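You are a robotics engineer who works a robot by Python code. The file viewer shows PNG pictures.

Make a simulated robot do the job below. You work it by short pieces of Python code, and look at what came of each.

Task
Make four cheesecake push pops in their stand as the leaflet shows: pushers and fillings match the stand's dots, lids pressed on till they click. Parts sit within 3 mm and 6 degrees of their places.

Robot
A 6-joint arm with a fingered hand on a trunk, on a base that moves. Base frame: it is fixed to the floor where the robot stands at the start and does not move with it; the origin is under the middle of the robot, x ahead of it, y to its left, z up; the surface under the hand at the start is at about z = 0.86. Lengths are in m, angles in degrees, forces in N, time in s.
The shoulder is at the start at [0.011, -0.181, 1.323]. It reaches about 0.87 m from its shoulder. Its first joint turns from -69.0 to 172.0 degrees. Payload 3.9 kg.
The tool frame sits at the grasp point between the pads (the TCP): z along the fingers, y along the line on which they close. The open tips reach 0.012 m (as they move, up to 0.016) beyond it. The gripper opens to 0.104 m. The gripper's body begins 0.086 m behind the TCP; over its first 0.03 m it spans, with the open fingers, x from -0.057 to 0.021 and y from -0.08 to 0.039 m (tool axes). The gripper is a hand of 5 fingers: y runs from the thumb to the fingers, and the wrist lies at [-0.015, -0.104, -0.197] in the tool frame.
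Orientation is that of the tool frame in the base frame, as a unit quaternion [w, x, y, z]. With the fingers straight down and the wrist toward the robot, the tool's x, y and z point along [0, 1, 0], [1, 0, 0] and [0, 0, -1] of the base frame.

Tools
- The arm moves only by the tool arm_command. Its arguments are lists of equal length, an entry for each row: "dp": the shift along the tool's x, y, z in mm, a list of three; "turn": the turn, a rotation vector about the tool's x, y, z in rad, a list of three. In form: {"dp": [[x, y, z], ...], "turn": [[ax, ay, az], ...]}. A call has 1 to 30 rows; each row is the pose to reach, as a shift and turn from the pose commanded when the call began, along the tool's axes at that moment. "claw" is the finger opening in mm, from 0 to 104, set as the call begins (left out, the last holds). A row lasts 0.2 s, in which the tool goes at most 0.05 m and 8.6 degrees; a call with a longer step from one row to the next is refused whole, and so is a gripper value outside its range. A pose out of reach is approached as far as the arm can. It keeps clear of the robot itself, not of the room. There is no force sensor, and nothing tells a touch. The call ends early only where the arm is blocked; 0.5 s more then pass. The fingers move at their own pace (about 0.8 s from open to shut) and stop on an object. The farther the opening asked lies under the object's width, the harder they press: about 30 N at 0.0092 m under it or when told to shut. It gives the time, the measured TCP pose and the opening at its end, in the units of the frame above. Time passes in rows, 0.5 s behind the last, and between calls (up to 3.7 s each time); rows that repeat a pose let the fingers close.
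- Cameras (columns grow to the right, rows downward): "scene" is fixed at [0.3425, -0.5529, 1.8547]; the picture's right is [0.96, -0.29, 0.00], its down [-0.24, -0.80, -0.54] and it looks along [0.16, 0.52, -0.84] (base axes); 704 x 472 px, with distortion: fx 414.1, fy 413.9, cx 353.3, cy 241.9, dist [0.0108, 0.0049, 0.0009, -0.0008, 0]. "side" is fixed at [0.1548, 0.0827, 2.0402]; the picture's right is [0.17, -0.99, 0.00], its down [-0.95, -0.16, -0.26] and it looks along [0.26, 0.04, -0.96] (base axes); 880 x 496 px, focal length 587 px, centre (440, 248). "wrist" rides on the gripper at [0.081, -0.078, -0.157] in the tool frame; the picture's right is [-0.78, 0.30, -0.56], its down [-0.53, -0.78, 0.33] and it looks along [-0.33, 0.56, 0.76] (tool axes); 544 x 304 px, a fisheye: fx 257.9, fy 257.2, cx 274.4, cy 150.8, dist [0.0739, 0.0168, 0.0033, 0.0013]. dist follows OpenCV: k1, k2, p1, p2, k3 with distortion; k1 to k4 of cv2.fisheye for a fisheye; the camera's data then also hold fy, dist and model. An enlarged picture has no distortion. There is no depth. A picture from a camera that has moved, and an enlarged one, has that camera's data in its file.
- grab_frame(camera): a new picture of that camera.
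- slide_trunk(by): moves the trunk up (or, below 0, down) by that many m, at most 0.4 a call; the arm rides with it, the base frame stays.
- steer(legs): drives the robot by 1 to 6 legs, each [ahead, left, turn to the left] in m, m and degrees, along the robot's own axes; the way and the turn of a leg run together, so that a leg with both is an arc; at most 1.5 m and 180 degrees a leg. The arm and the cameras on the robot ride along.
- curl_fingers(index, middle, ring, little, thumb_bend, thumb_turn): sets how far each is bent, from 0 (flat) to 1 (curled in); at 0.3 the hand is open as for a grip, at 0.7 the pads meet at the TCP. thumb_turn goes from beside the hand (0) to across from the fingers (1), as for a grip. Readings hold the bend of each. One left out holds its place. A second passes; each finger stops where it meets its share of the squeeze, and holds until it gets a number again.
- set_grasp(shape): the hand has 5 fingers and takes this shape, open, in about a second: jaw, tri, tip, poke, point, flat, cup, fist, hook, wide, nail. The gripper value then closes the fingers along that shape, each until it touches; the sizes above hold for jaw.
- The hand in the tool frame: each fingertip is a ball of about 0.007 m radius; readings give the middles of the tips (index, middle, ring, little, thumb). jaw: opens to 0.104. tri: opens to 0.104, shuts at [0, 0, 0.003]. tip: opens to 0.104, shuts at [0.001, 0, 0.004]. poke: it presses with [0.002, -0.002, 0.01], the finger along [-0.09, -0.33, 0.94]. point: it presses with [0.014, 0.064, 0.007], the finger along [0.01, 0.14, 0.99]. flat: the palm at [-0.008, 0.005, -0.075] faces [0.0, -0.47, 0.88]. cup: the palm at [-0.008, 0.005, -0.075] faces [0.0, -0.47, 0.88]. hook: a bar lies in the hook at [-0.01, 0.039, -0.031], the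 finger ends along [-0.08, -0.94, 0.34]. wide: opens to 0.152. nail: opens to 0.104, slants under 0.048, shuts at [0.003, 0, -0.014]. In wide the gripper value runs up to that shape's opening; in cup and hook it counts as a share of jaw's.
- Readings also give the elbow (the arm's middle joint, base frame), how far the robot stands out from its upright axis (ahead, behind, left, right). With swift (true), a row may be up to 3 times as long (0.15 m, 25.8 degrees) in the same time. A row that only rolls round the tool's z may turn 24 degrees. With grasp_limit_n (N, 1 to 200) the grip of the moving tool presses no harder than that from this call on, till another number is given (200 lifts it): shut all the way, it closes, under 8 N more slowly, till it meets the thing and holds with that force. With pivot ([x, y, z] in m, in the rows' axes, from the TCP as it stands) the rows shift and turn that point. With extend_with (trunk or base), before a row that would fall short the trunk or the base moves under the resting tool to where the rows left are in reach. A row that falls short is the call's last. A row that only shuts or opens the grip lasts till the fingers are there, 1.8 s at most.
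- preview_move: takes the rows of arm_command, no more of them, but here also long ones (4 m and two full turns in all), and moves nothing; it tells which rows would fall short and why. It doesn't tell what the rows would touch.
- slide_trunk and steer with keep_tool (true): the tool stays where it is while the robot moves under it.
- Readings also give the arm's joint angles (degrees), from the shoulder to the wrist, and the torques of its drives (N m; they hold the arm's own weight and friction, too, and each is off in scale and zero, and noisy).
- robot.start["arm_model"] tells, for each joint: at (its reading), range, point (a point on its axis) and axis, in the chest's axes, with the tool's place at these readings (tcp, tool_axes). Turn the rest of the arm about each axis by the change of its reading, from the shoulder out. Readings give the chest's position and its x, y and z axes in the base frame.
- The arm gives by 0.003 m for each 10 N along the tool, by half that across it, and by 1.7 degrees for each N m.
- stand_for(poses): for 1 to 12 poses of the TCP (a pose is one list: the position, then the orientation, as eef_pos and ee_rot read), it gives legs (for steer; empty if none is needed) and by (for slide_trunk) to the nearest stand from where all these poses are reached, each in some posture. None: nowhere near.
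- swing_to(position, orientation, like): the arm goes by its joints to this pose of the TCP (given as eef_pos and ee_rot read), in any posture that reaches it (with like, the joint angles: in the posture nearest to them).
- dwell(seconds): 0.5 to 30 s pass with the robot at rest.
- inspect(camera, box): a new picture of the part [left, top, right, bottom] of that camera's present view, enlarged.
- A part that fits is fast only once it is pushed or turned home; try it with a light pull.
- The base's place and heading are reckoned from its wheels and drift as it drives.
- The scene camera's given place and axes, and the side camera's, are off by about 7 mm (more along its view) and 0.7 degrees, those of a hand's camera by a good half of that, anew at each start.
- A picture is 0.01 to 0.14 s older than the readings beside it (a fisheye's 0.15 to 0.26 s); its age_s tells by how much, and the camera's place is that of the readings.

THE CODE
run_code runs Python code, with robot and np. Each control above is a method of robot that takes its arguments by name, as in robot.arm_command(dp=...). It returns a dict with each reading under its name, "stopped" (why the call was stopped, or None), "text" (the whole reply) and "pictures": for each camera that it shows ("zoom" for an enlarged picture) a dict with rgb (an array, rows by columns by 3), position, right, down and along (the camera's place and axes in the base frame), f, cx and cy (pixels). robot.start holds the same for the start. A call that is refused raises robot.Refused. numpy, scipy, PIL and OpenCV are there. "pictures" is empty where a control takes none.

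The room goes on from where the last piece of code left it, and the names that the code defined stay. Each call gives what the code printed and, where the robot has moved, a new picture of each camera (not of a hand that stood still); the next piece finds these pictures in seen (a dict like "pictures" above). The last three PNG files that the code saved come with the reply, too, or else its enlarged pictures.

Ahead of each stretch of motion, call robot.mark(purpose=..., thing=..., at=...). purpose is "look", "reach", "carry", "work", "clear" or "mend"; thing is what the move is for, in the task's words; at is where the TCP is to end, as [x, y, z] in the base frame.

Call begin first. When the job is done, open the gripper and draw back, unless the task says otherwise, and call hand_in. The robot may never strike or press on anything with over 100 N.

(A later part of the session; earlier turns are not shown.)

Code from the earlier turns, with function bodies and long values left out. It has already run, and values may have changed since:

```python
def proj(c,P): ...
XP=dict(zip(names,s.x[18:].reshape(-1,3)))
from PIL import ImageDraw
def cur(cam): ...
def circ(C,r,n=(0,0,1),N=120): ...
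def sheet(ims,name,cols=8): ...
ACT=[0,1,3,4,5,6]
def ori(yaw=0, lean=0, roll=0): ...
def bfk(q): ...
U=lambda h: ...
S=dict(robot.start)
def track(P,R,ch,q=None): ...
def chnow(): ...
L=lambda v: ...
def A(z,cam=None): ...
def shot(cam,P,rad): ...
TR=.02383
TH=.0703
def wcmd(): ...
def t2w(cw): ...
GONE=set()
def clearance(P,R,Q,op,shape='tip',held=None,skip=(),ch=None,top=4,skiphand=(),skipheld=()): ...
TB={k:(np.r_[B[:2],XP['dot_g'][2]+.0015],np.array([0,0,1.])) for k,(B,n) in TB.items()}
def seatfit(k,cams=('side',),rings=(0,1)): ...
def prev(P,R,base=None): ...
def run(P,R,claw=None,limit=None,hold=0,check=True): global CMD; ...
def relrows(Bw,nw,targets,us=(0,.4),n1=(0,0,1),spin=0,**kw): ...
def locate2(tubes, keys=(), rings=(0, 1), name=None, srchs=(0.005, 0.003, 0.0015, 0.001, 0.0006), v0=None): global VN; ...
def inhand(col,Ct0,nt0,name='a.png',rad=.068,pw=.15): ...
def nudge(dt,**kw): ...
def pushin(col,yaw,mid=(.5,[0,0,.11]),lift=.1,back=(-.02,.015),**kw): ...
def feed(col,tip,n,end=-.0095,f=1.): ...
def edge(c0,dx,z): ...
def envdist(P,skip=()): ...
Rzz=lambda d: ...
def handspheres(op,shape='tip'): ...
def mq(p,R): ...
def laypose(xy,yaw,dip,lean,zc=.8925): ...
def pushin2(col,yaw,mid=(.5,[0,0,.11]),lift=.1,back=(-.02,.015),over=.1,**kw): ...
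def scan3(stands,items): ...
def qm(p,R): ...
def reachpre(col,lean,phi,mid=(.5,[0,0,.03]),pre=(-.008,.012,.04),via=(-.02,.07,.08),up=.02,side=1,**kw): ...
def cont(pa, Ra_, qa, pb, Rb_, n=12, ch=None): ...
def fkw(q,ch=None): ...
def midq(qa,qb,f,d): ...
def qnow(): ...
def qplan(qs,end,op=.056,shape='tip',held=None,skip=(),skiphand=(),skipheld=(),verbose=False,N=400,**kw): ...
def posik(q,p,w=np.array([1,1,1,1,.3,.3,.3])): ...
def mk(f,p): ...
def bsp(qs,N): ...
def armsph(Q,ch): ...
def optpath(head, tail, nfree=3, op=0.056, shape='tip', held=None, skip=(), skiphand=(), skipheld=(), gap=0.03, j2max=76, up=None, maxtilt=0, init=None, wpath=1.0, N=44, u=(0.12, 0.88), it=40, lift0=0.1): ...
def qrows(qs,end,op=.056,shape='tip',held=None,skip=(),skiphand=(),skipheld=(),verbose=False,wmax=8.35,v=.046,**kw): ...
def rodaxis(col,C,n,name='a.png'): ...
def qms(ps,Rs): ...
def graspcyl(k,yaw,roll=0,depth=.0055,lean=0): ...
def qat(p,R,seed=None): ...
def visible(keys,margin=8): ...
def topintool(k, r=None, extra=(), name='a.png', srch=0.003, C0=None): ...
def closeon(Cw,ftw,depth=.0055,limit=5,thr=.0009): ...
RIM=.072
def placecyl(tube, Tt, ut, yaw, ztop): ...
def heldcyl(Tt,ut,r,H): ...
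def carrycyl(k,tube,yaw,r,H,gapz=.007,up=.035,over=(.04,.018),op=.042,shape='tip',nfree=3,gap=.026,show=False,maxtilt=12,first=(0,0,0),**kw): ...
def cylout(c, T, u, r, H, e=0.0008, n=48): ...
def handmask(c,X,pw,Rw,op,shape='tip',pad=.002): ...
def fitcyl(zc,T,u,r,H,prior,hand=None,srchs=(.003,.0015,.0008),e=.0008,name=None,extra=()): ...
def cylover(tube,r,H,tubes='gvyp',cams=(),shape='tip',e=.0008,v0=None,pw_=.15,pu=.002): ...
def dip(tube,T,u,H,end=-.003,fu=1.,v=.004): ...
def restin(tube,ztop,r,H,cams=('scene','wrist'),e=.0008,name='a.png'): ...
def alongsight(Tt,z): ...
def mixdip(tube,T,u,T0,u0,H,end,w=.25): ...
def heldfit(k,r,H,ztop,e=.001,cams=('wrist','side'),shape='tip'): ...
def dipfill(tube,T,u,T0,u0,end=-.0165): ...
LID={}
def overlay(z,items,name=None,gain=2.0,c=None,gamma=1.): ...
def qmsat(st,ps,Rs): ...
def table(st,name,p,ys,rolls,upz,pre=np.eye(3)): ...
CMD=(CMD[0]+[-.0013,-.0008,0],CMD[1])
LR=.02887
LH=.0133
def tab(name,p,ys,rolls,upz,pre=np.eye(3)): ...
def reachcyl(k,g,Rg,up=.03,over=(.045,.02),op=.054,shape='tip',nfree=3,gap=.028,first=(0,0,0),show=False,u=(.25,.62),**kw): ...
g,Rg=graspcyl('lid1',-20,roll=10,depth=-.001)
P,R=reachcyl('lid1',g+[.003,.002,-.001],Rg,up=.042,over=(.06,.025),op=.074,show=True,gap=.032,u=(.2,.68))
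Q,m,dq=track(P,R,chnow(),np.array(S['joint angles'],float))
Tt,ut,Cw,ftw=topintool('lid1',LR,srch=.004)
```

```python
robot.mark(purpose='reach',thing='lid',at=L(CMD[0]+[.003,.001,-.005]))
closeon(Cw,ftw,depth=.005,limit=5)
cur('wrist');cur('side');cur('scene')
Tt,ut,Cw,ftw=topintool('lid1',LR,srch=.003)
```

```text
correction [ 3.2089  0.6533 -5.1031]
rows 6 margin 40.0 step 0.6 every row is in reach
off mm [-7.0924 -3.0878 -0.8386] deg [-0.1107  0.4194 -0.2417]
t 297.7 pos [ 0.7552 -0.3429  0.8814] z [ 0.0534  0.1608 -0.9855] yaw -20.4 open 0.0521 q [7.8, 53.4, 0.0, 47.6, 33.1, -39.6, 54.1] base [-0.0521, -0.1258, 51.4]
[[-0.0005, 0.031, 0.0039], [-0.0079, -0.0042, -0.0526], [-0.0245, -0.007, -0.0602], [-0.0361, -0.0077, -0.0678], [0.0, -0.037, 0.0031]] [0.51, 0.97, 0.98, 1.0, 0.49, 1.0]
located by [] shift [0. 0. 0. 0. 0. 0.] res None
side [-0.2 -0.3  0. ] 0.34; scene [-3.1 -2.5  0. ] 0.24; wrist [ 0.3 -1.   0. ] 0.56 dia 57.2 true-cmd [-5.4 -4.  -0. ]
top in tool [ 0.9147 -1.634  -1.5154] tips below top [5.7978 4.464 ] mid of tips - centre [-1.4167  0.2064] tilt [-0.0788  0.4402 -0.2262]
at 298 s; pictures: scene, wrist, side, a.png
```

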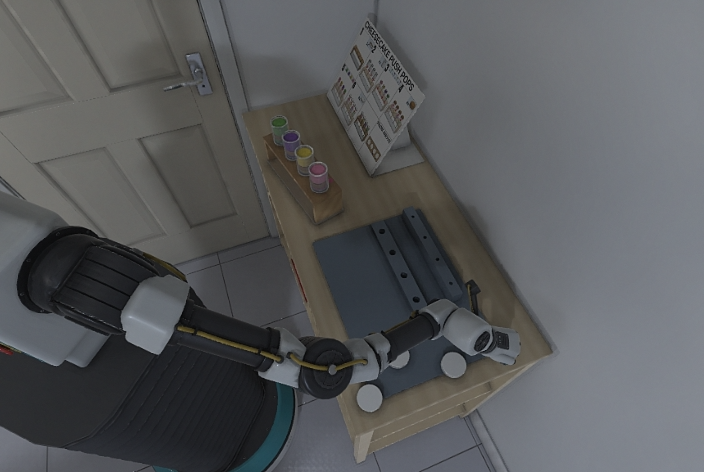

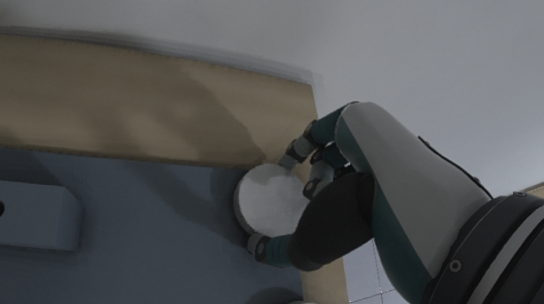

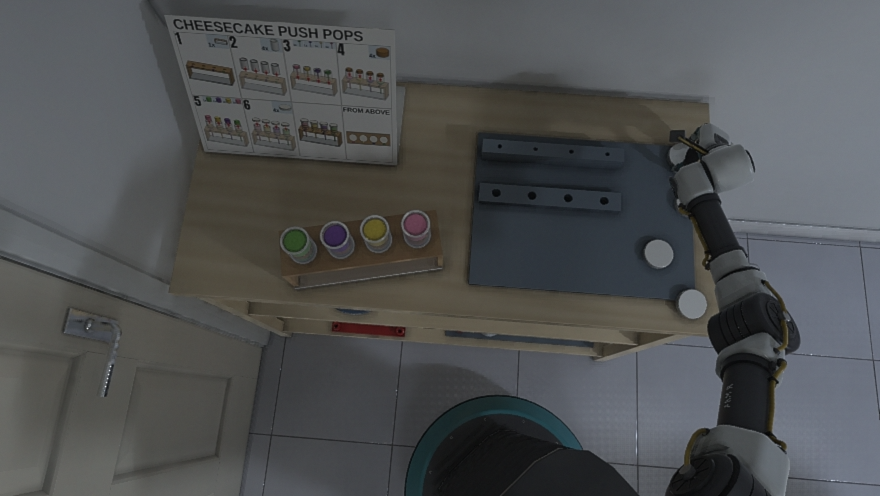

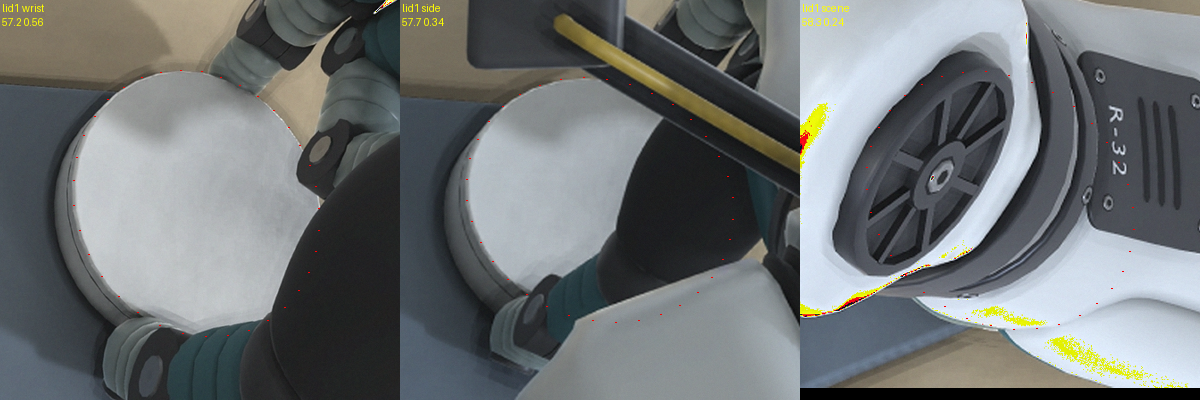

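```python
def carrylid(k,tube,yaw,bias=(0,0,0),gapz=.006,up=.04,over=(.045,.02),nfree=3,gap=.028,show=False,maxtilt=14,first=(0,0,0),u=(.25,.72),**kw):
    b,Rb=placecyl(tube,Tt,ut,yaw,RIM+gapz+LH); b=b-np.array(bias); a,R0=wcmd(); q0=qnow(); qb=qat(b,Rb); held=[tuple(q)+(.003,) for h in (.003,LH-.003) for q in circ(Tt-ut*h,LR-.003,ut,14)]
    head=[cont(a,R0,q0,a+U(up*.5),R0),cont(a,R0,q0,a+U(up)+first,R0)]; tail=[cont(b,Rb,qb,b+U(h),Rb) for h in over]+[qb]
    qs=optpath(head,tail,nfree=nfree,op=.058,shape='tip',held=held,skip=(k,),gap=gap,u=u,up=ut,maxtilt=maxtilt,**kw)
    P,R=qrows(qs,(b,Rb),op=.058,shape='tip',held=held,skip=(k,),skiphand=('table',),skipheld=('table',),verbose=show); print('  most tilt %.0f'%np.degrees(np.arccos((R@ut)[:,2].min())),prev(P,R))
    Q,m,dq=track(P,R,chnow(),np.array(S['joint angles'],float)); print('  mid',clearance(P[3:-6],R[3:-6],Q[3:-6],.058,held=held,skip=(k,),top=6)); return P,R,b
print(Tt,ut,chnow()[0])
P,R,b=carrylid('lid1','g',76,bias=(.003,0,-.001),show=True)
```

```text
[ 0.0009 -0.0016 -0.0015] [ 0.1698 -0.0068 -0.9855] [-0.0682 -0.1532  1.35  ]
rows 27 margin 10.2 step 5.8 j2 max 56 end [ 59. -13.  48.  11. -74. -12.]
  clear [(6, 'held', 'tray', 'row 0', 'sph 19'), (7, 'held', 'tube g', 'row 26', 'sph 19'), (8, 'hand', 'tray', 'row 0', 'sph 11'), (12, 'hand', 'tube g', 'row 26', 'sph 11')]
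[[ 763 -340  889   12   53   44   33  -39   51]
 [ 763 -338  903    9   55   49   34  -42   53]
 [ 760 -318  918    7   56   55   35  -46   54]
 [ 754 -285  931    8   56   60   34  -50   52]
 [ 744 -245  945   10   55   65   33  -56   49]
 [ 732 -204  961   12   53   71   32  -62   45]
 [ 717 -164  977   15   50   75   30  -67   41]
 [ 701 -123  990   18   47   79   29  -72   37]
 [ 683  -82 1001   21   43   81   28  -76   33]
 [ 665  -41 1009   25   38   83   26  -79   29]
 [ 648    1 1016   28   33   83   25  -82   25]
 [ 630   42 1024   32   28   82   23  -84   22]
 [ 613   84 1033   36   24   81   22  -85   18]
 [ 595  125 1043   40   19   78   20  -86   14]
 [ 575  165 1053   44   14   75   19  -87   10]
 [ 554  204 1062   47    9   71   17  -87    7]
 [ 530  243 1070   50    5   68   16  -86    3]
 [ 504  279 1078   53    1   64   15  -85    0]
 [ 475  314 1085   56   -4   60   13  -83   -3]
 [ 446  345 1091   58   -7   56   12  -82   -6]
 [ 421  368 1093   60  -10   53   11  -80   -9]
 [ 403  384 1086   60  -12   50   11  -77  -11]
 [ 399  387 1071   59  -13   49   11  -75  -12]
 [ 399  387 1064   59  -13   48   11  -74  -12]
 [ 399  387 1063   59  -13   48   11  -74  -12]
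 [ 399  387 1062   59  -13   48   11  -74  -12]
 [ 399  387 1062   59  -13   48   11  -74  -12]]
  most tilt 8 (True, 'every row is in reach')
  mid [(24, 'held', 'rail small', 'row 1', 'sph 15'), (28, 'held', 'tube y', 'row 14', 'sph 16'), (30, 'hand', 'tube y', 'row 14', 'sph 11'), (32, 'held', 'tube v', 'row 15', 'sph 14'), (33, 'hand', 'tube p', 'row 13', 'sph 11'), (37, 'hand', 'rail small', 'row 1', 'sph 11')]
at 298 s; pictures: scene, wrist, side
```

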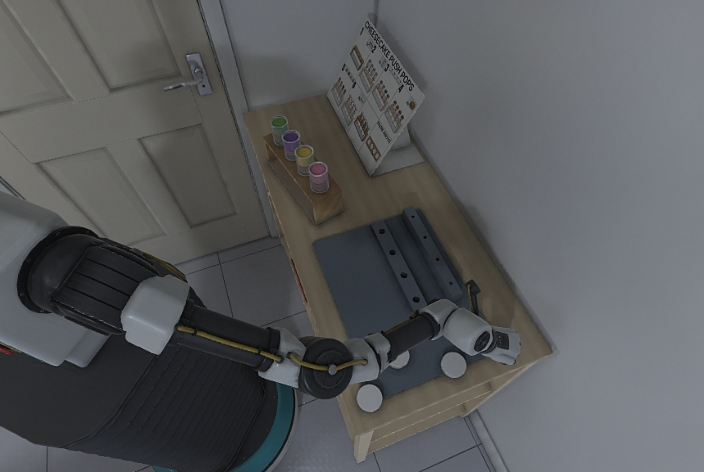

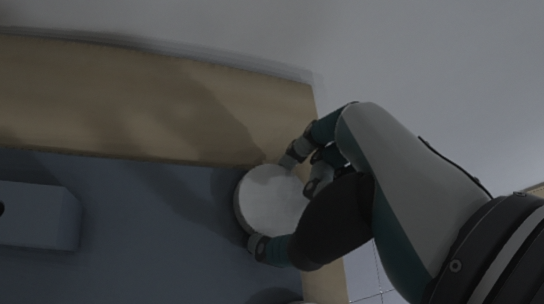

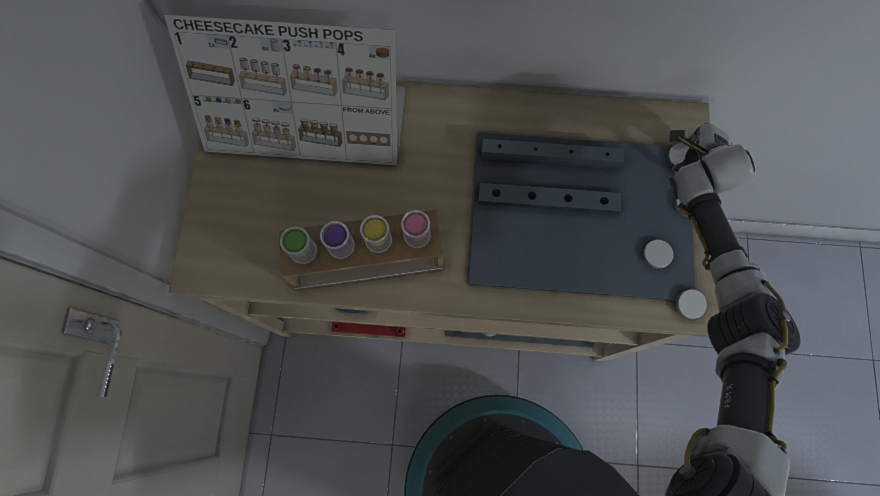

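```python
cur('side');cur('scene')
for k in 'gvyp': seatfit(k,cams=('side','scene'))
P,R,b=carrylid('lid1','g',76,bias=(.003,0,-.001))
robot.mark(purpose='carry',thing='lid',at=L(P[-1]))
run(P,R); GONE.add('lid1')
T,u,T0,u0=cylover('g',LR,LH,tubes='gv',cams=('scene',),e=.0005)
```

```text
tube g off hole mm [-1.4175 -1.1297] [0.51, 0.79, 0.17, 0.35]
tube v off hole mm [-1.4445 -0.3674] [0.53, 0.9, 0.18, 0.62]
tube y off hole mm [-0.4812  0.4026] [0.53, 0.97, 0.19, 0.62]
tube p off hole mm [-0.53   -1.6122] [0.5, 0.92, 0.43, 0.67]
rows 27 margin 10.1 step 5.8 j2 max 56 end [ 59. -13.  48.  11. -74. -12.]
  clear [(6, 'held', 'tray', 'row 0', 'sph 19'), (7, 'held', 'tube g', 'row 26', 'sph 19'), (8, 'hand', 'tray', 'row 0', 'sph 11'), (12, 'hand', 'tube g', 'row 26', 'sph 11')]
  most tilt 8 (True, 'every row is in reach')
  mid [(24, 'held', 'rail small', 'row 1', 'sph 15'), (28, 'held', 'tube y', 'row 14', 'sph 16'), (30, 'hand', 'tube y', 'row 14', 'sph 11'), (32, 'held', 'tube v', 'row 15', 'sph 14'), (33, 'hand', 'tube p', 'row 13', 'sph 11'), (37, 'hand', 'rail small', 'row 1', 'sph 11')]
rows 27 margin 10.1 step 5.8 every row is in reach
off mm [ 1.5048  1.0558 -2.3002] deg [-0.2627  0.271  -0.5267]
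t 303.6 pos [0.4    0.3884 1.0599] z [-0.1706  0.0321 -0.9848] yaw 75.3 open 0.0521 q [58.9, -12.7, 0.0, 48.1, 10.6, -74.2, -11.7] base [-0.0521, -0.1258, 51.4]
rings [0.44, 0.19, 0.44, 0.6] [] shift [ 0.6 -0.2  0.3 -1.8 -0.3  1.9]
true-cmd [ 3.2 -0.  -0.3] | as gripped: bottom-rim [ 0.1 -0.1  6.7] tilt [0.3 0.4]
fitted: bottom-rim [0.7 0.1 6.1] tilt [ 0.  -0.9] [(31, 0.94), (39, 0.97)] in tool [ 0.3 -1.6 -1. ]
at 304 s; pictures: scene, wrist, side, b.png, a.png
```

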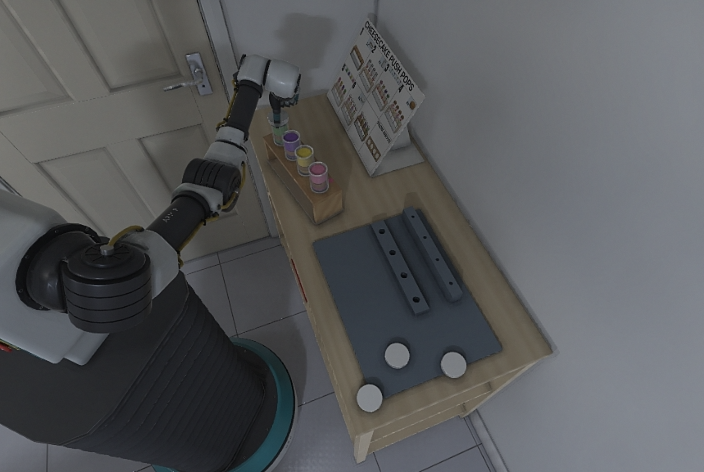

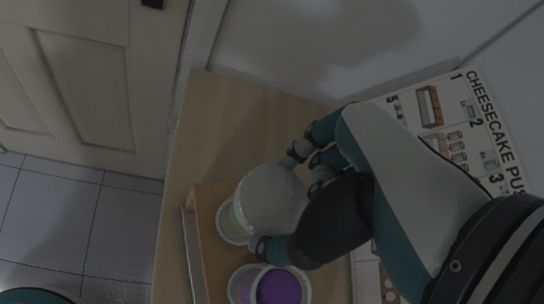

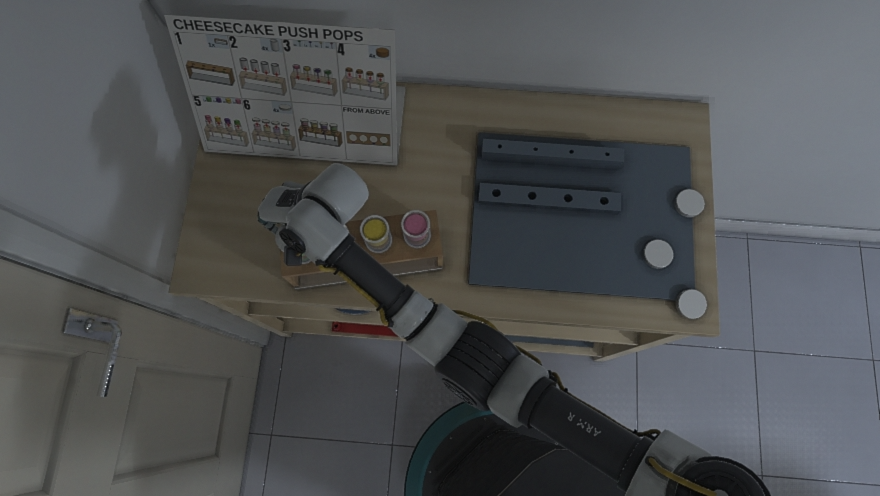

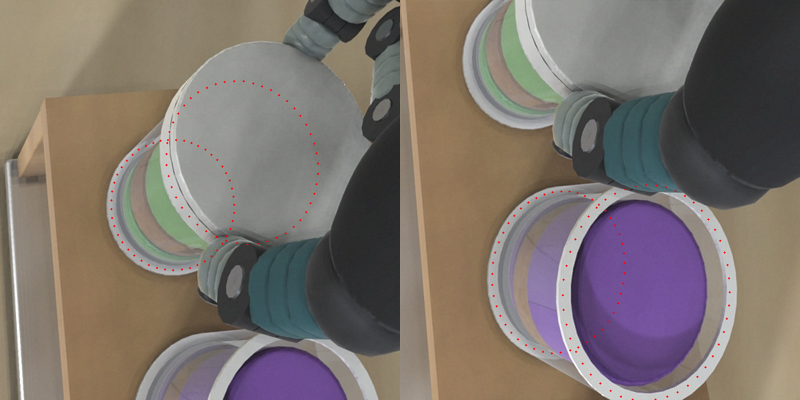

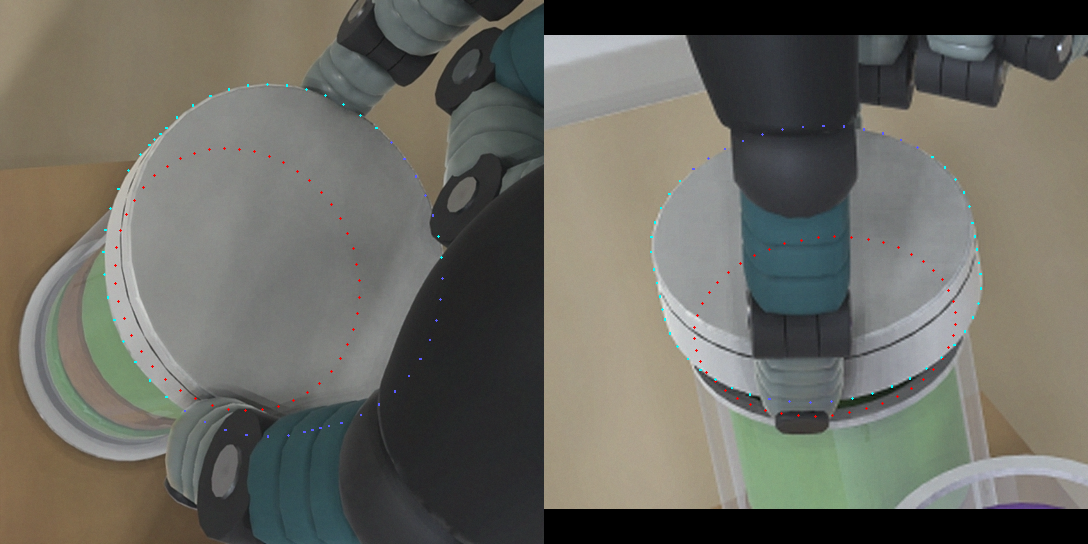

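```python
def lidmove(tube,T,u,zend,comp=(0,0,0),v=.003,fu=.8,limit=None,hold=0):
    B=TB[tube][0]; bot=T-u*LH; z0=(bot-B)[2]-RIM; um=u*fu+np.array([0,0,1.])*(1-fu); um/=np.linalg.norm(um); c=np.array(comp)
    P,R=relrows(bot,um,[B+U(RIM+z0*.7+zend*.3)+c,B+U(RIM+z0*.35+zend*.65)+c,B+U(RIM+zend)+c],us=(0,.4),v=v,v0=.002,acc=.0016); run(P,R,limit=limit,hold=hold)
Tm=(T*2+T0)/3; um=(u*2+u0)/3; um/=np.linalg.norm(um)
robot.mark(purpose='carry',thing='lid',at=L(CMD[0]-U(.005)))
lidmove('g',Tm,um,.0012,comp=(.0004,.0007,0))
Tt,ut=(lambda pw,Rw:(Tt*.4+np.array([.0003,-.0016,-.001])*.6,ut))(0,0)
T,u,T0,u0=cylover('g',LR,LH,tubes='gv',cams=('scene',),e=.0005)
```

```text
rows 5 margin 10.5 step 0.5 every row is in reach
off mm [ 1.2902 -0.7168 -3.5869] deg [-0.4286  0.6638 -0.4788]
t 305.6 pos [0.3997 0.3874 1.0535] z [-0.1758  0.0228 -0.9842] yaw 75.4 open 0.0515 q [59.0, -12.7, 0.0, 46.9, 10.6, -73.7, -11.7] base [-0.0521, -0.1258, 51.4]
rings [0.46, 0.08, 0.43, 0.58] [] shift [ 0.5 -0.8 -1.  -0.8 -0.   2. ]
true-cmd [ 2.5 -0.1 -0.3] | as gripped: bottom-rim [-0.4  0.4  1.2] tilt [0.5 0.9]
fitted: bottom-rim [0.6 0.8 0.1] tilt [-0.2 -1.3] [(31, 0.9), (38, 0.95)] in tool [-0.5 -1.5 -0.2]
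at 306 s; pictures: scene, wrist, side, b.png, a.png
```

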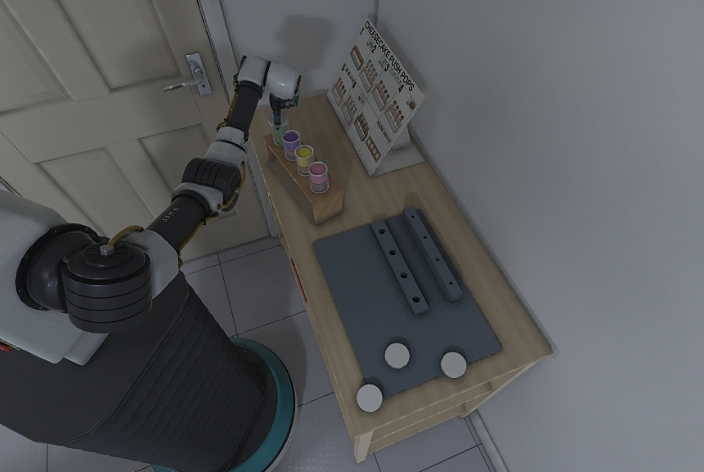

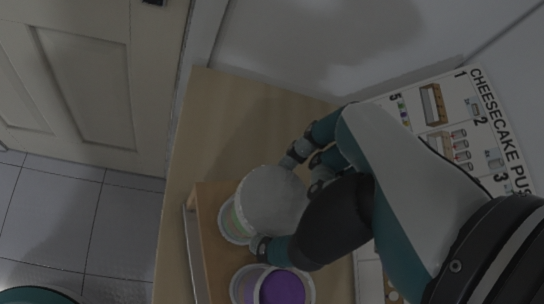

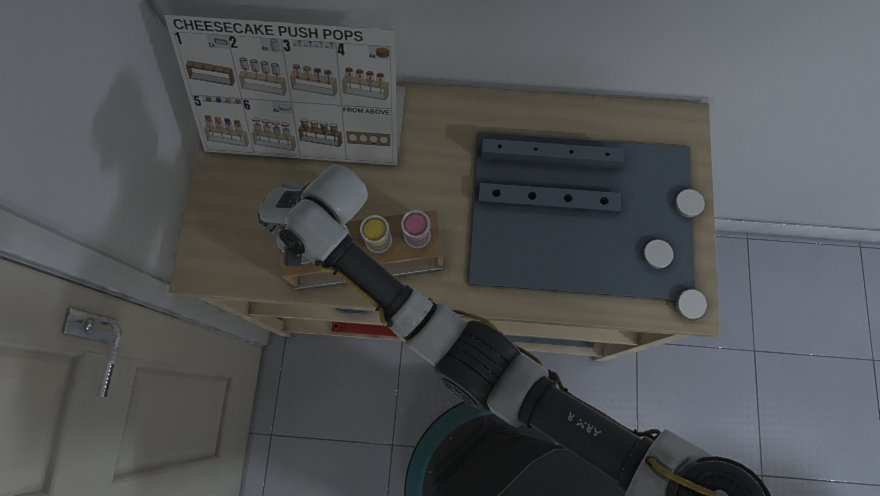

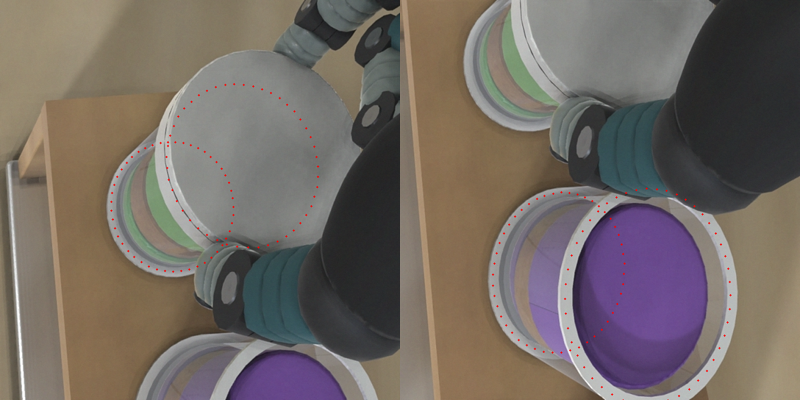

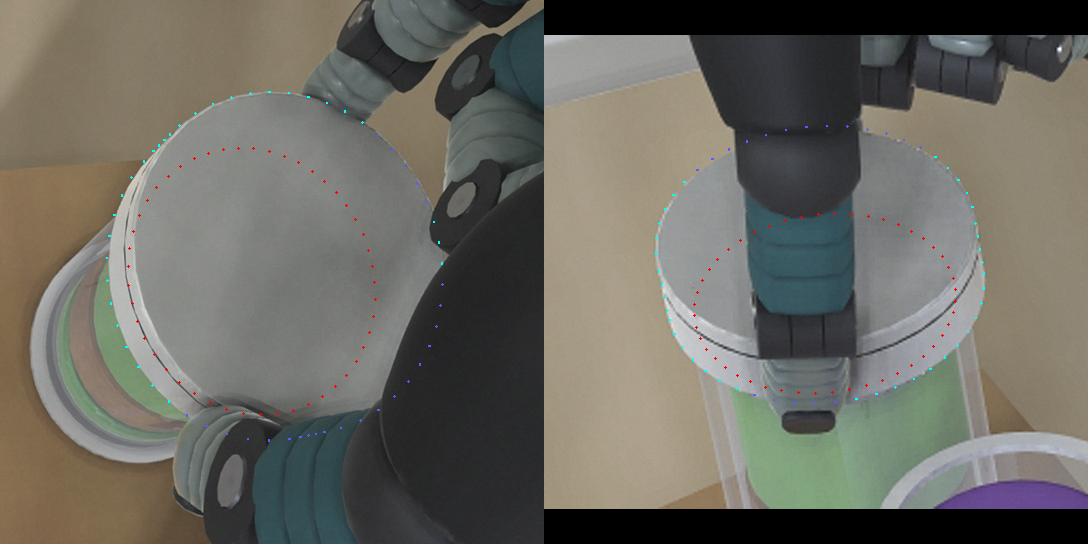

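```python
def nudge(d,n=3,limit=None,hold=0,claw=None):
    d=np.array(d,float); f=np.sin(np.linspace(0,1,n+1)[1:]*np.pi/2) if n>2 else np.linspace(0,1,n+1)[1:]
    run(CMD[0]+f[:,None]*d,np.array([CMD[1]]*n),limit=limit,hold=hold,claw=claw)
def lidfit(tube,tubes,zg,cams=('wrist','scene'),name='a.png'):
    cur('wrist');cur('side');cur('scene')
    cw=locate2(list(tubes),name='b.png'); pw,Rw=t2w(cw); B=TB[tube][0]; T0=B+U(RIM+zg+LH); up=np.array([0,0,1.])
    zc=[(q,A(q)) for q in [shot(c,T0-U(LH*.7),.045) for c in cams]]
    T,u,inl=fitcyl(zc,T0,up,LR,LH,lambda T,m:np.r_[np.tile((T-T0)*.01,4),np.tile((m-up)*.002,4)],hand=(pw,Rw,S['opening']+.004,'tip'),e=.0005,name=name,extra=[('circ',B+U(TH),TR)],srchs=(.005,.003,.0015,.0008))
    print('true-cmd',np.round((pw-wcmd()[0])*1000,1),'lid bottom-rim',np.round((T-u*LH-B-U(RIM))*1000,1),'tilt',np.round(np.degrees(u[:2]),1),inl,'in tool',np.round(Rw.T@(T-pw)*1000,1),'torques',S.get('joint torques')); return T,u
print([k for k in S if k not in ('text','pictures')]); tq=[k for k in S if 'torque' in k][0]; print(S[tq])
robot.mark(purpose='carry',thing='lid',at=L(CMD[0]-U(.005)))
nudge((-.0002,-.0004,-.005),3)
print(S[tq],S['fingertips'])
T,u=lidfit('g','gv',-.004)
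```

```text
['stopped', 'time_s', 'eef_pos', 'ee_rot', 'opening', 'shape', 'bend', 'fingertips', 'joint angles', 'joint torques', 'elbow', "joints allow a turn about the tool's z of", 'trunk travel left (down, up)', 'robot x, y, heading', 'stands out', 'chest position', 'chest axes']
[15.87, -1.89, -0.01, 7.32, -0.5, 0.44, 0.07]
rows 3 margin 10.5 step 0.2 every row is in reach
off mm [ 0.0902  0.5832 -2.6869] deg [-0.4286  0.6638 -0.4788]
t 306.6 pos [0.3983 0.3883 1.0494] z [-0.1758  0.0228 -0.9842] yaw 75.4 open 0.0516 q [58.7, -12.7, 0.0, 46.6, 10.6, -73.1, -11.8] base [-0.0521, -0.1258, 51.4]
[15.64, -2.5, 0.24, 6.89, -0.61, 0.44, 0.08] [[-0.0005, 0.031, 0.0039], [-0.0079, -0.0024, -0.0573], [-0.0254, -0.0043, -0.0639], [-0.0374, -0.0059, -0.0692], [-0.0006, -0.0368, 0.0029]]
rings [0.43, 0.18, 0.42, 0.57] [] shift [ 2.4  0.8  0.4 -1.9 -0.2  0.4]
true-cmd [ 2.5 -0.2 -0.6] lid bottom-rim [-0.6 -0.3 -3.6] tilt [ 0.5 -0.2] [(32, 0.81), (39, 1.0)] in tool [ 0.5 -2.1 -1.6] torques [15.64, -2.5, 0.24, 6.89, -0.61, 0.44, 0.08]
at 307 s; pictures: scene, wrist, side, b.png, a.png
```

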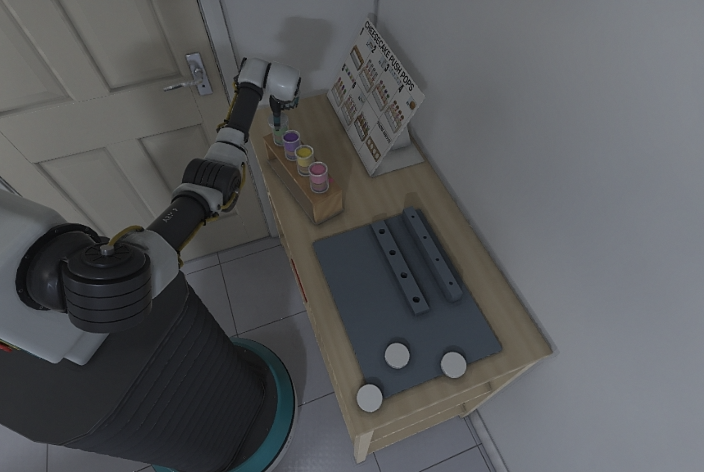

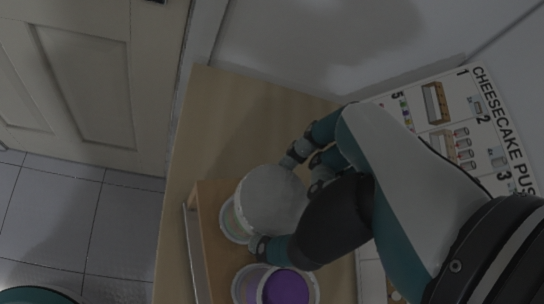

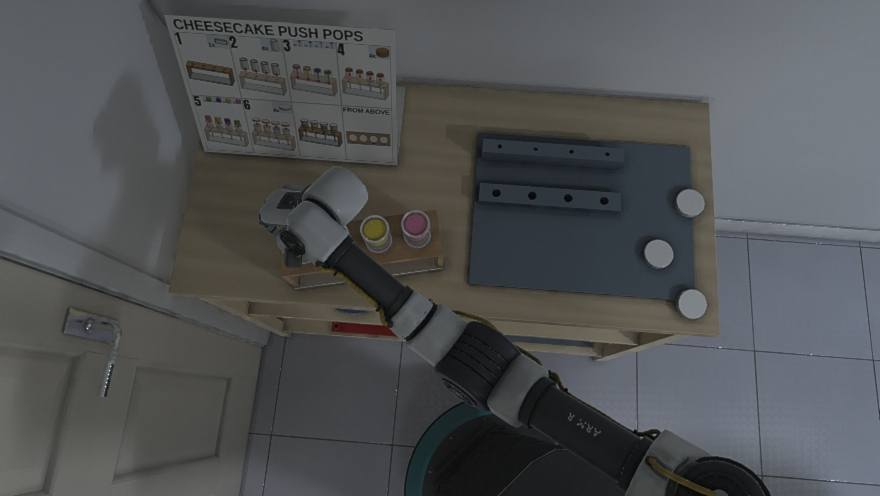

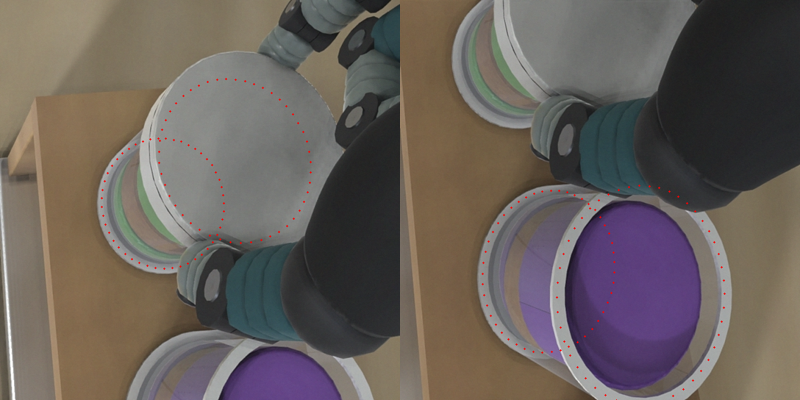

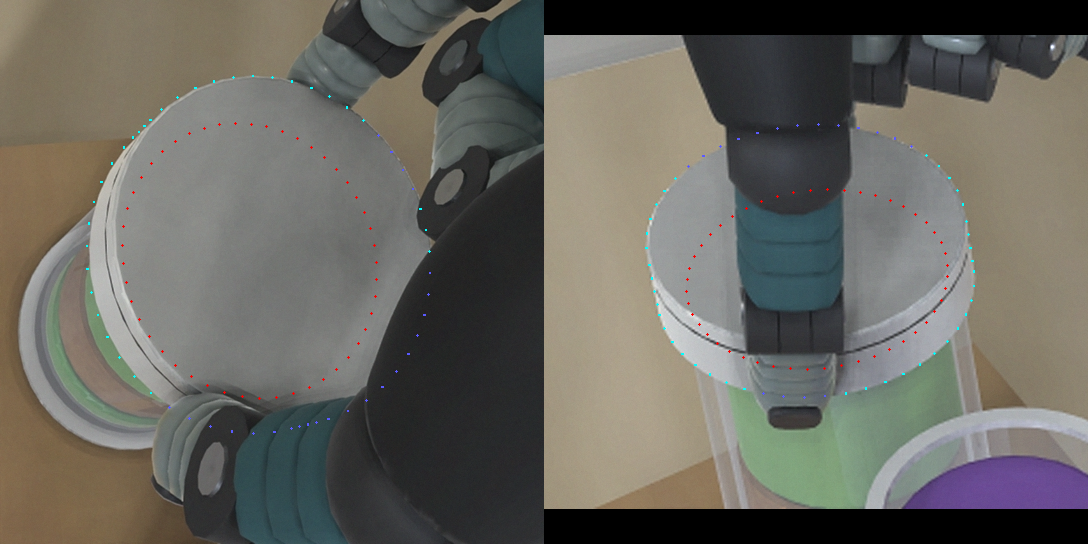

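```python
def jac_force(dtau):
    ch=chnow(); q=np.array(S['joint angles'],float); P_,R_,ax,pt=bfk(q[None]); ax=ax[0]@ch[1].T; pt=pt[0]@ch[1].T; p=P_[0]@ch[1].T
    return np.cross(ax,p-pt)
tau0=np.array(S['joint torques']); print(jac_force(0).round(3))
robot.mark(purpose='work',thing='lid',at=L(CMD[0]-U(.012)))
d=np.array([.0004,.0003,-.012]); f=np.array([0,.12,.3,.5,.7,.88,1])
run(CMD[0]+f[:,None]*d,np.array([CMD[1]]*len(f)),limit=20)
print(S['joint torques'],np.array(S['joint torques'])-tau0,S['fingertips'],S['bend'])
T,u=lidfit('g','gv',-.009)
```

```text
[[ 0.188  0.235  0.672]
 [ 0.65  -0.357 -0.078]
 [ 0.113  0.119  0.386]
 [-0.2    0.11   0.014]
 [ 0.11   0.175  0.086]
 [-0.029  0.02   0.015]]
rows 7 margin 10.5 step 0.4 every row is in reach
off mm [1.0902 0.8832 0.9131] deg [-0.2303  0.409  -0.499 ]
t 308.4 pos [0.3997 0.3889 1.041 ] z [-0.1714  0.0262 -0.9849] yaw 75.3 open 0.0482 q [58.6, -12.5, 0.0, 45.2, 10.8, -71.4, -12.3] base [-0.0521, -0.1258, 51.4]
[12.41, -2.05, 0.17, 4.86, -0.82, -0.03, 0.01] [-3.23  0.45 -0.07 -2.03 -0.21 -0.47 -0.07] [[-0.0004, 0.0298, 0.0036], [-0.0085, -0.0036, -0.0593], [-0.0248, -0.0055, -0.0641], [-0.0366, -0.0054, -0.0706], [-0.0002, -0.0362, 0.0032]] [0.52, 1.0, 1.0, 1.0, 0.5, 1.0]
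rings [0.42, 0.33, 0.44, 0.58] [] shift [ 0.7  0.3 -1.5 -1.8 -1.1  1.8]
true-cmd [ 2.6 -0.7  3.2] lid bottom-rim [  0.2   0.2 -11. ] tilt [ 0.1 -0.2] [(28, 0.93), (38, 1.0)] in tool [ 0.6 -1.4 -2.4] torques [12.41, -2.05, 0.17, 4.86, -0.82, -0.03, 0.01]
at 308 s; pictures: scene, wrist, side, b.png, a.png
```

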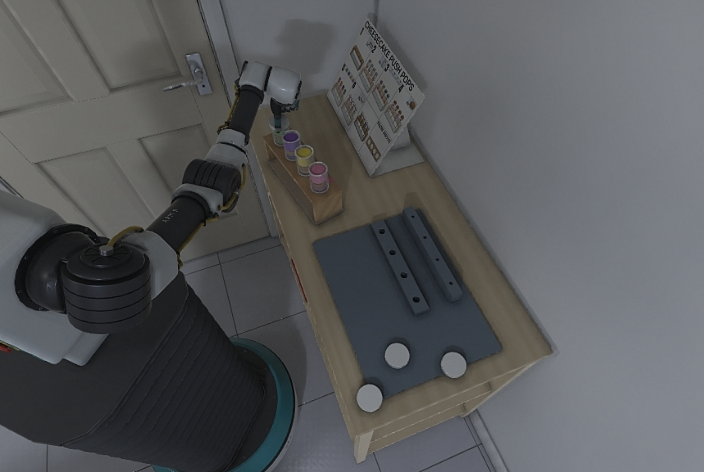

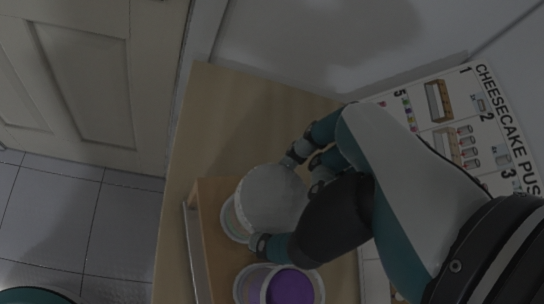

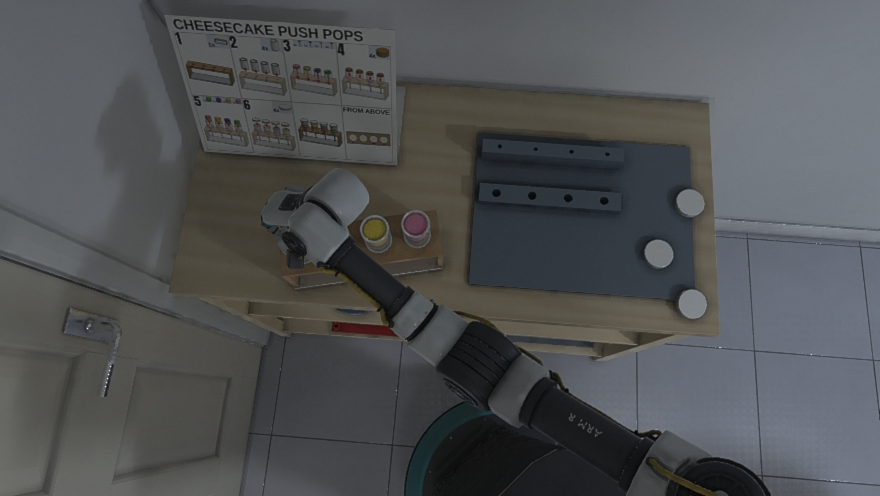

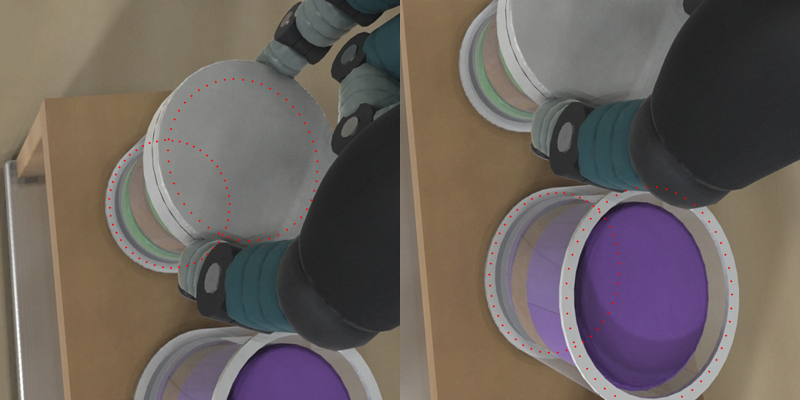

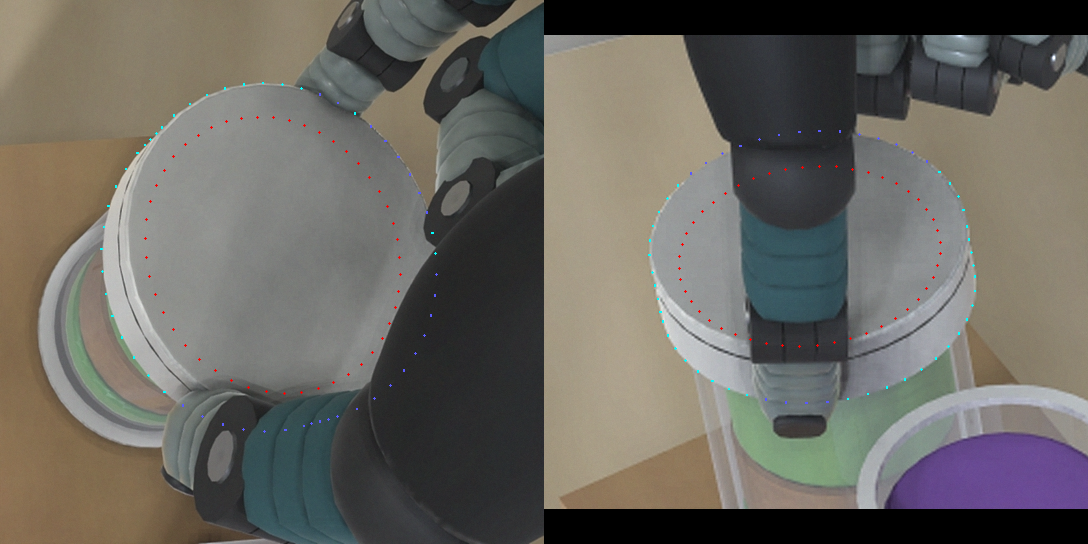

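```python
robot.mark(purpose='work',thing='lid',at=L(CMD[0]-U(.005)))
nudge((0,0,-.005),3)
print(S['joint torques'],np.array(S['joint torques'])-tau0,S['fingertips'],S['bend'])
T,u=lidfit('g','gv',-.011)
```

```text
rows 3 margin 10.7 step 0.3 every row is in reach
off mm [ 1.2902 -0.2168  5.6131] deg [ 0.2229  0.3524 -0.5374]
t 309.1 pos [0.3999 0.3878 1.0407] z [-0.1704  0.0341 -0.9848] yaw 75.3 open 0.048 q [58.6, -12.4, 0.0, 44.8, 11.1, -70.8, -12.5] base [-0.0521, -0.1258, 51.4]
[10.54, -0.47, -0.04, 2.41, -0.8, -0.11, -0.1] [-5.1   2.03 -0.28 -4.48 -0.19 -0.55 -0.18] [[-0.0004, 0.0298, 0.0036], [-0.0085, -0.0036, -0.0593], [-0.0248, -0.0055, -0.0641], [-0.0366, -0.0054, -0.0706], [0.0003, -0.0352, 0.0027]] [0.52, 1.0, 1.0, 1.0, 0.5, 1.0]
rings [0.42, 0.24, 0.43, 0.58] [] shift [ 0.1 -0.3 -0.9 -0.8 -0.4  1.5]
true-cmd [ 2.5 -0.6  7.5] lid bottom-rim [  0.3   0.2 -11.1] tilt [0.2 0. ] [(28, 0.96), (38, 1.0)] in tool [ 0.5 -1.3 -3.2] torques [10.54, -0.47, -0.04, 2.41, -0.8, -0.11, -0.1]
at 309 s; pictures: scene, wrist, side, b.png, a.png
```

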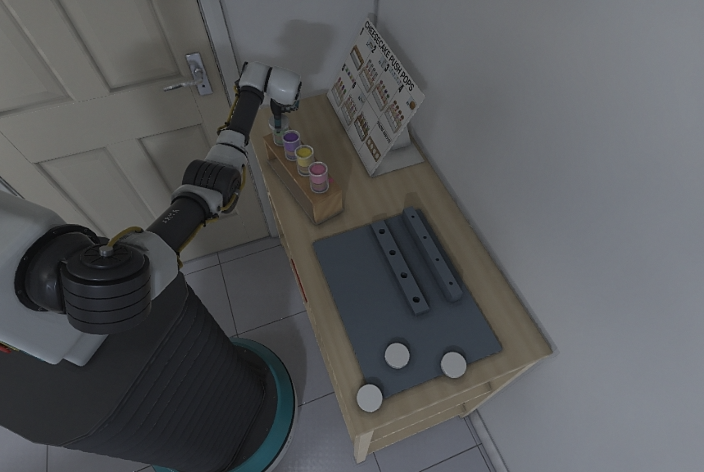

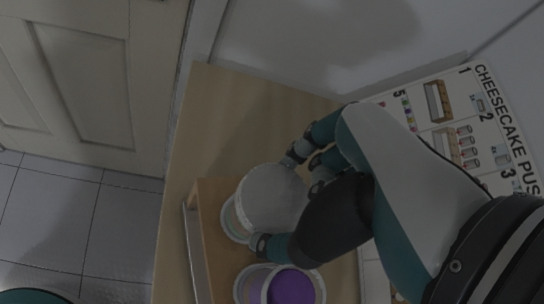

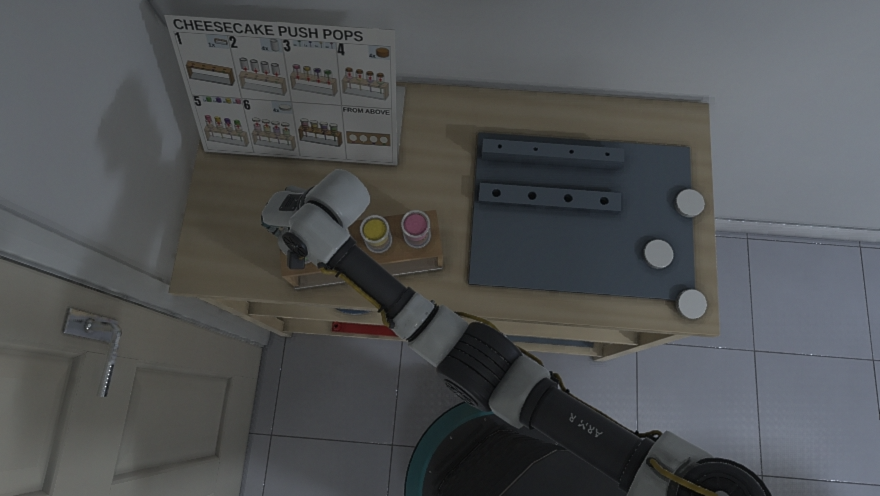

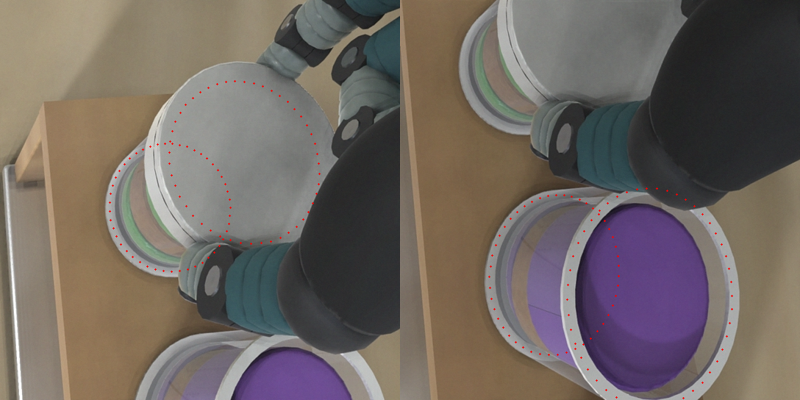

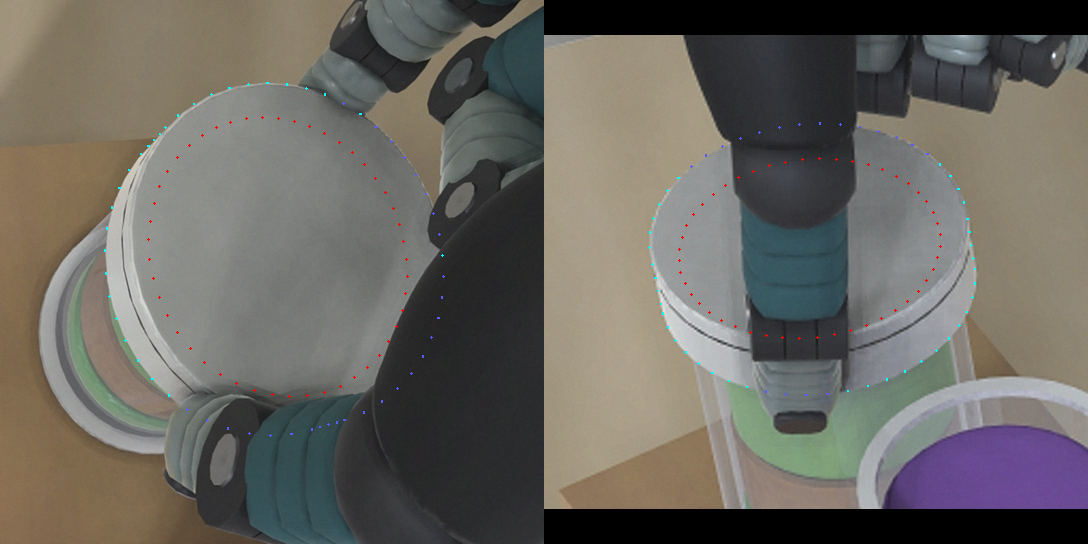

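```python
robot.mark(purpose='work',thing='lid',at=L(CMD[0]+U(.0125)))
nudge((0,0,.0125),4)
print(S['joint torques'],np.array(S['joint torques'])-tau0,S['fingertips'],S['bend'])
def pullfit(tube,others,zg=-.007):
    cur('wrist');cur('side');cur('scene')
    cw=locate2(list(others)); pw,Rw=t2w(cw); B=TB[tube][0]; T0=B+U(RIM+zg+LH); up=np.array([0,0,1.])
    zc=[(q,A(q)) for q in [shot(c,T0-U(LH*.7),.045) for c in ('wrist','scene')]]
    T,u,inl=fitcyl(zc,T0,up,LR,LH,lambda T,m:np.r_[np.tile((T-T0)*.01,4),np.tile((m-up)*.002,4)],hand=(pw,Rw,S['opening']+.004,'tip'),e=.0005,name='a.png',extra=[('circ',B+U(TH),TR)],srchs=(.005,.003,.0015,.0008))
    print('true-cmd',np.round((pw-wcmd()[0])*1000,1),'lid bottom-rim',np.round((T-u*LH-B-U(RIM))*1000,1),'tilt',np.round(np.degrees(u[:2]),1),inl)
    Bl=T-u*(RIM+LH-.011); ims=[]
    for c in ('wrist','scene'):
        z=shot(c,B+U(.02),.05); im=overlay(z,[('circ',B,TR)],gain=2,c=A(z)); d=ImageDraw.Draw(im)
        for p in proj(A(z),circ(Bl,TR,u,36)): d.ellipse([p[0]-1,p[1]-1,p[0]+1,p[1]+1],fill=(0,255,255))
        w,hh=im.size; ims.append(im.crop((w//2-272,hh//2-272,w//2+272,hh//2+272)))
    sheet(ims,'b.png',3); return T,u
T,u=pullfit('g','v')
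```

```text
rows 4 margin 10.7 step 0.6 every row is in reach
off mm [ 0.8902  0.4832 -3.3869] deg [-0.3153  0.6497 -0.4884]
t 310.3 pos [0.3995 0.3885 1.0442] z [-0.1755  0.0247 -0.9842] yaw 75.3 open 0.048 q [58.4, -12.6, 0.0, 46.3, 10.6, -72.5, -12.0] base [-0.0521, -0.1258, 51.4]
[16.89, -2.59, 0.08, 6.74, -0.54, 0.46, 0.02] [ 1.25 -0.09 -0.16 -0.15  0.07  0.02 -0.06] [[-0.0004, 0.0298, 0.0036], [-0.0085, -0.0036, -0.0593], [-0.0248, -0.0055, -0.0641], [-0.0366, -0.0054, -0.0706], [0.0001, -0.0363, 0.0031]] [0.52, 1.0, 1.0, 1.0, 0.5, 1.0]
rings [0.46, 0.53] [] shift [ 1.   2.2  0.4 -0.9 -0.6 -0.1]
true-cmd [ 2.3 -1.4 -2.6] lid bottom-rim [-0.2 -1.3 -7.8] tilt [-0.7  0.3] [(28, 0.93), (37, 1.0)]
at 310 s; pictures: scene, wrist, side, a.png, b.png
```

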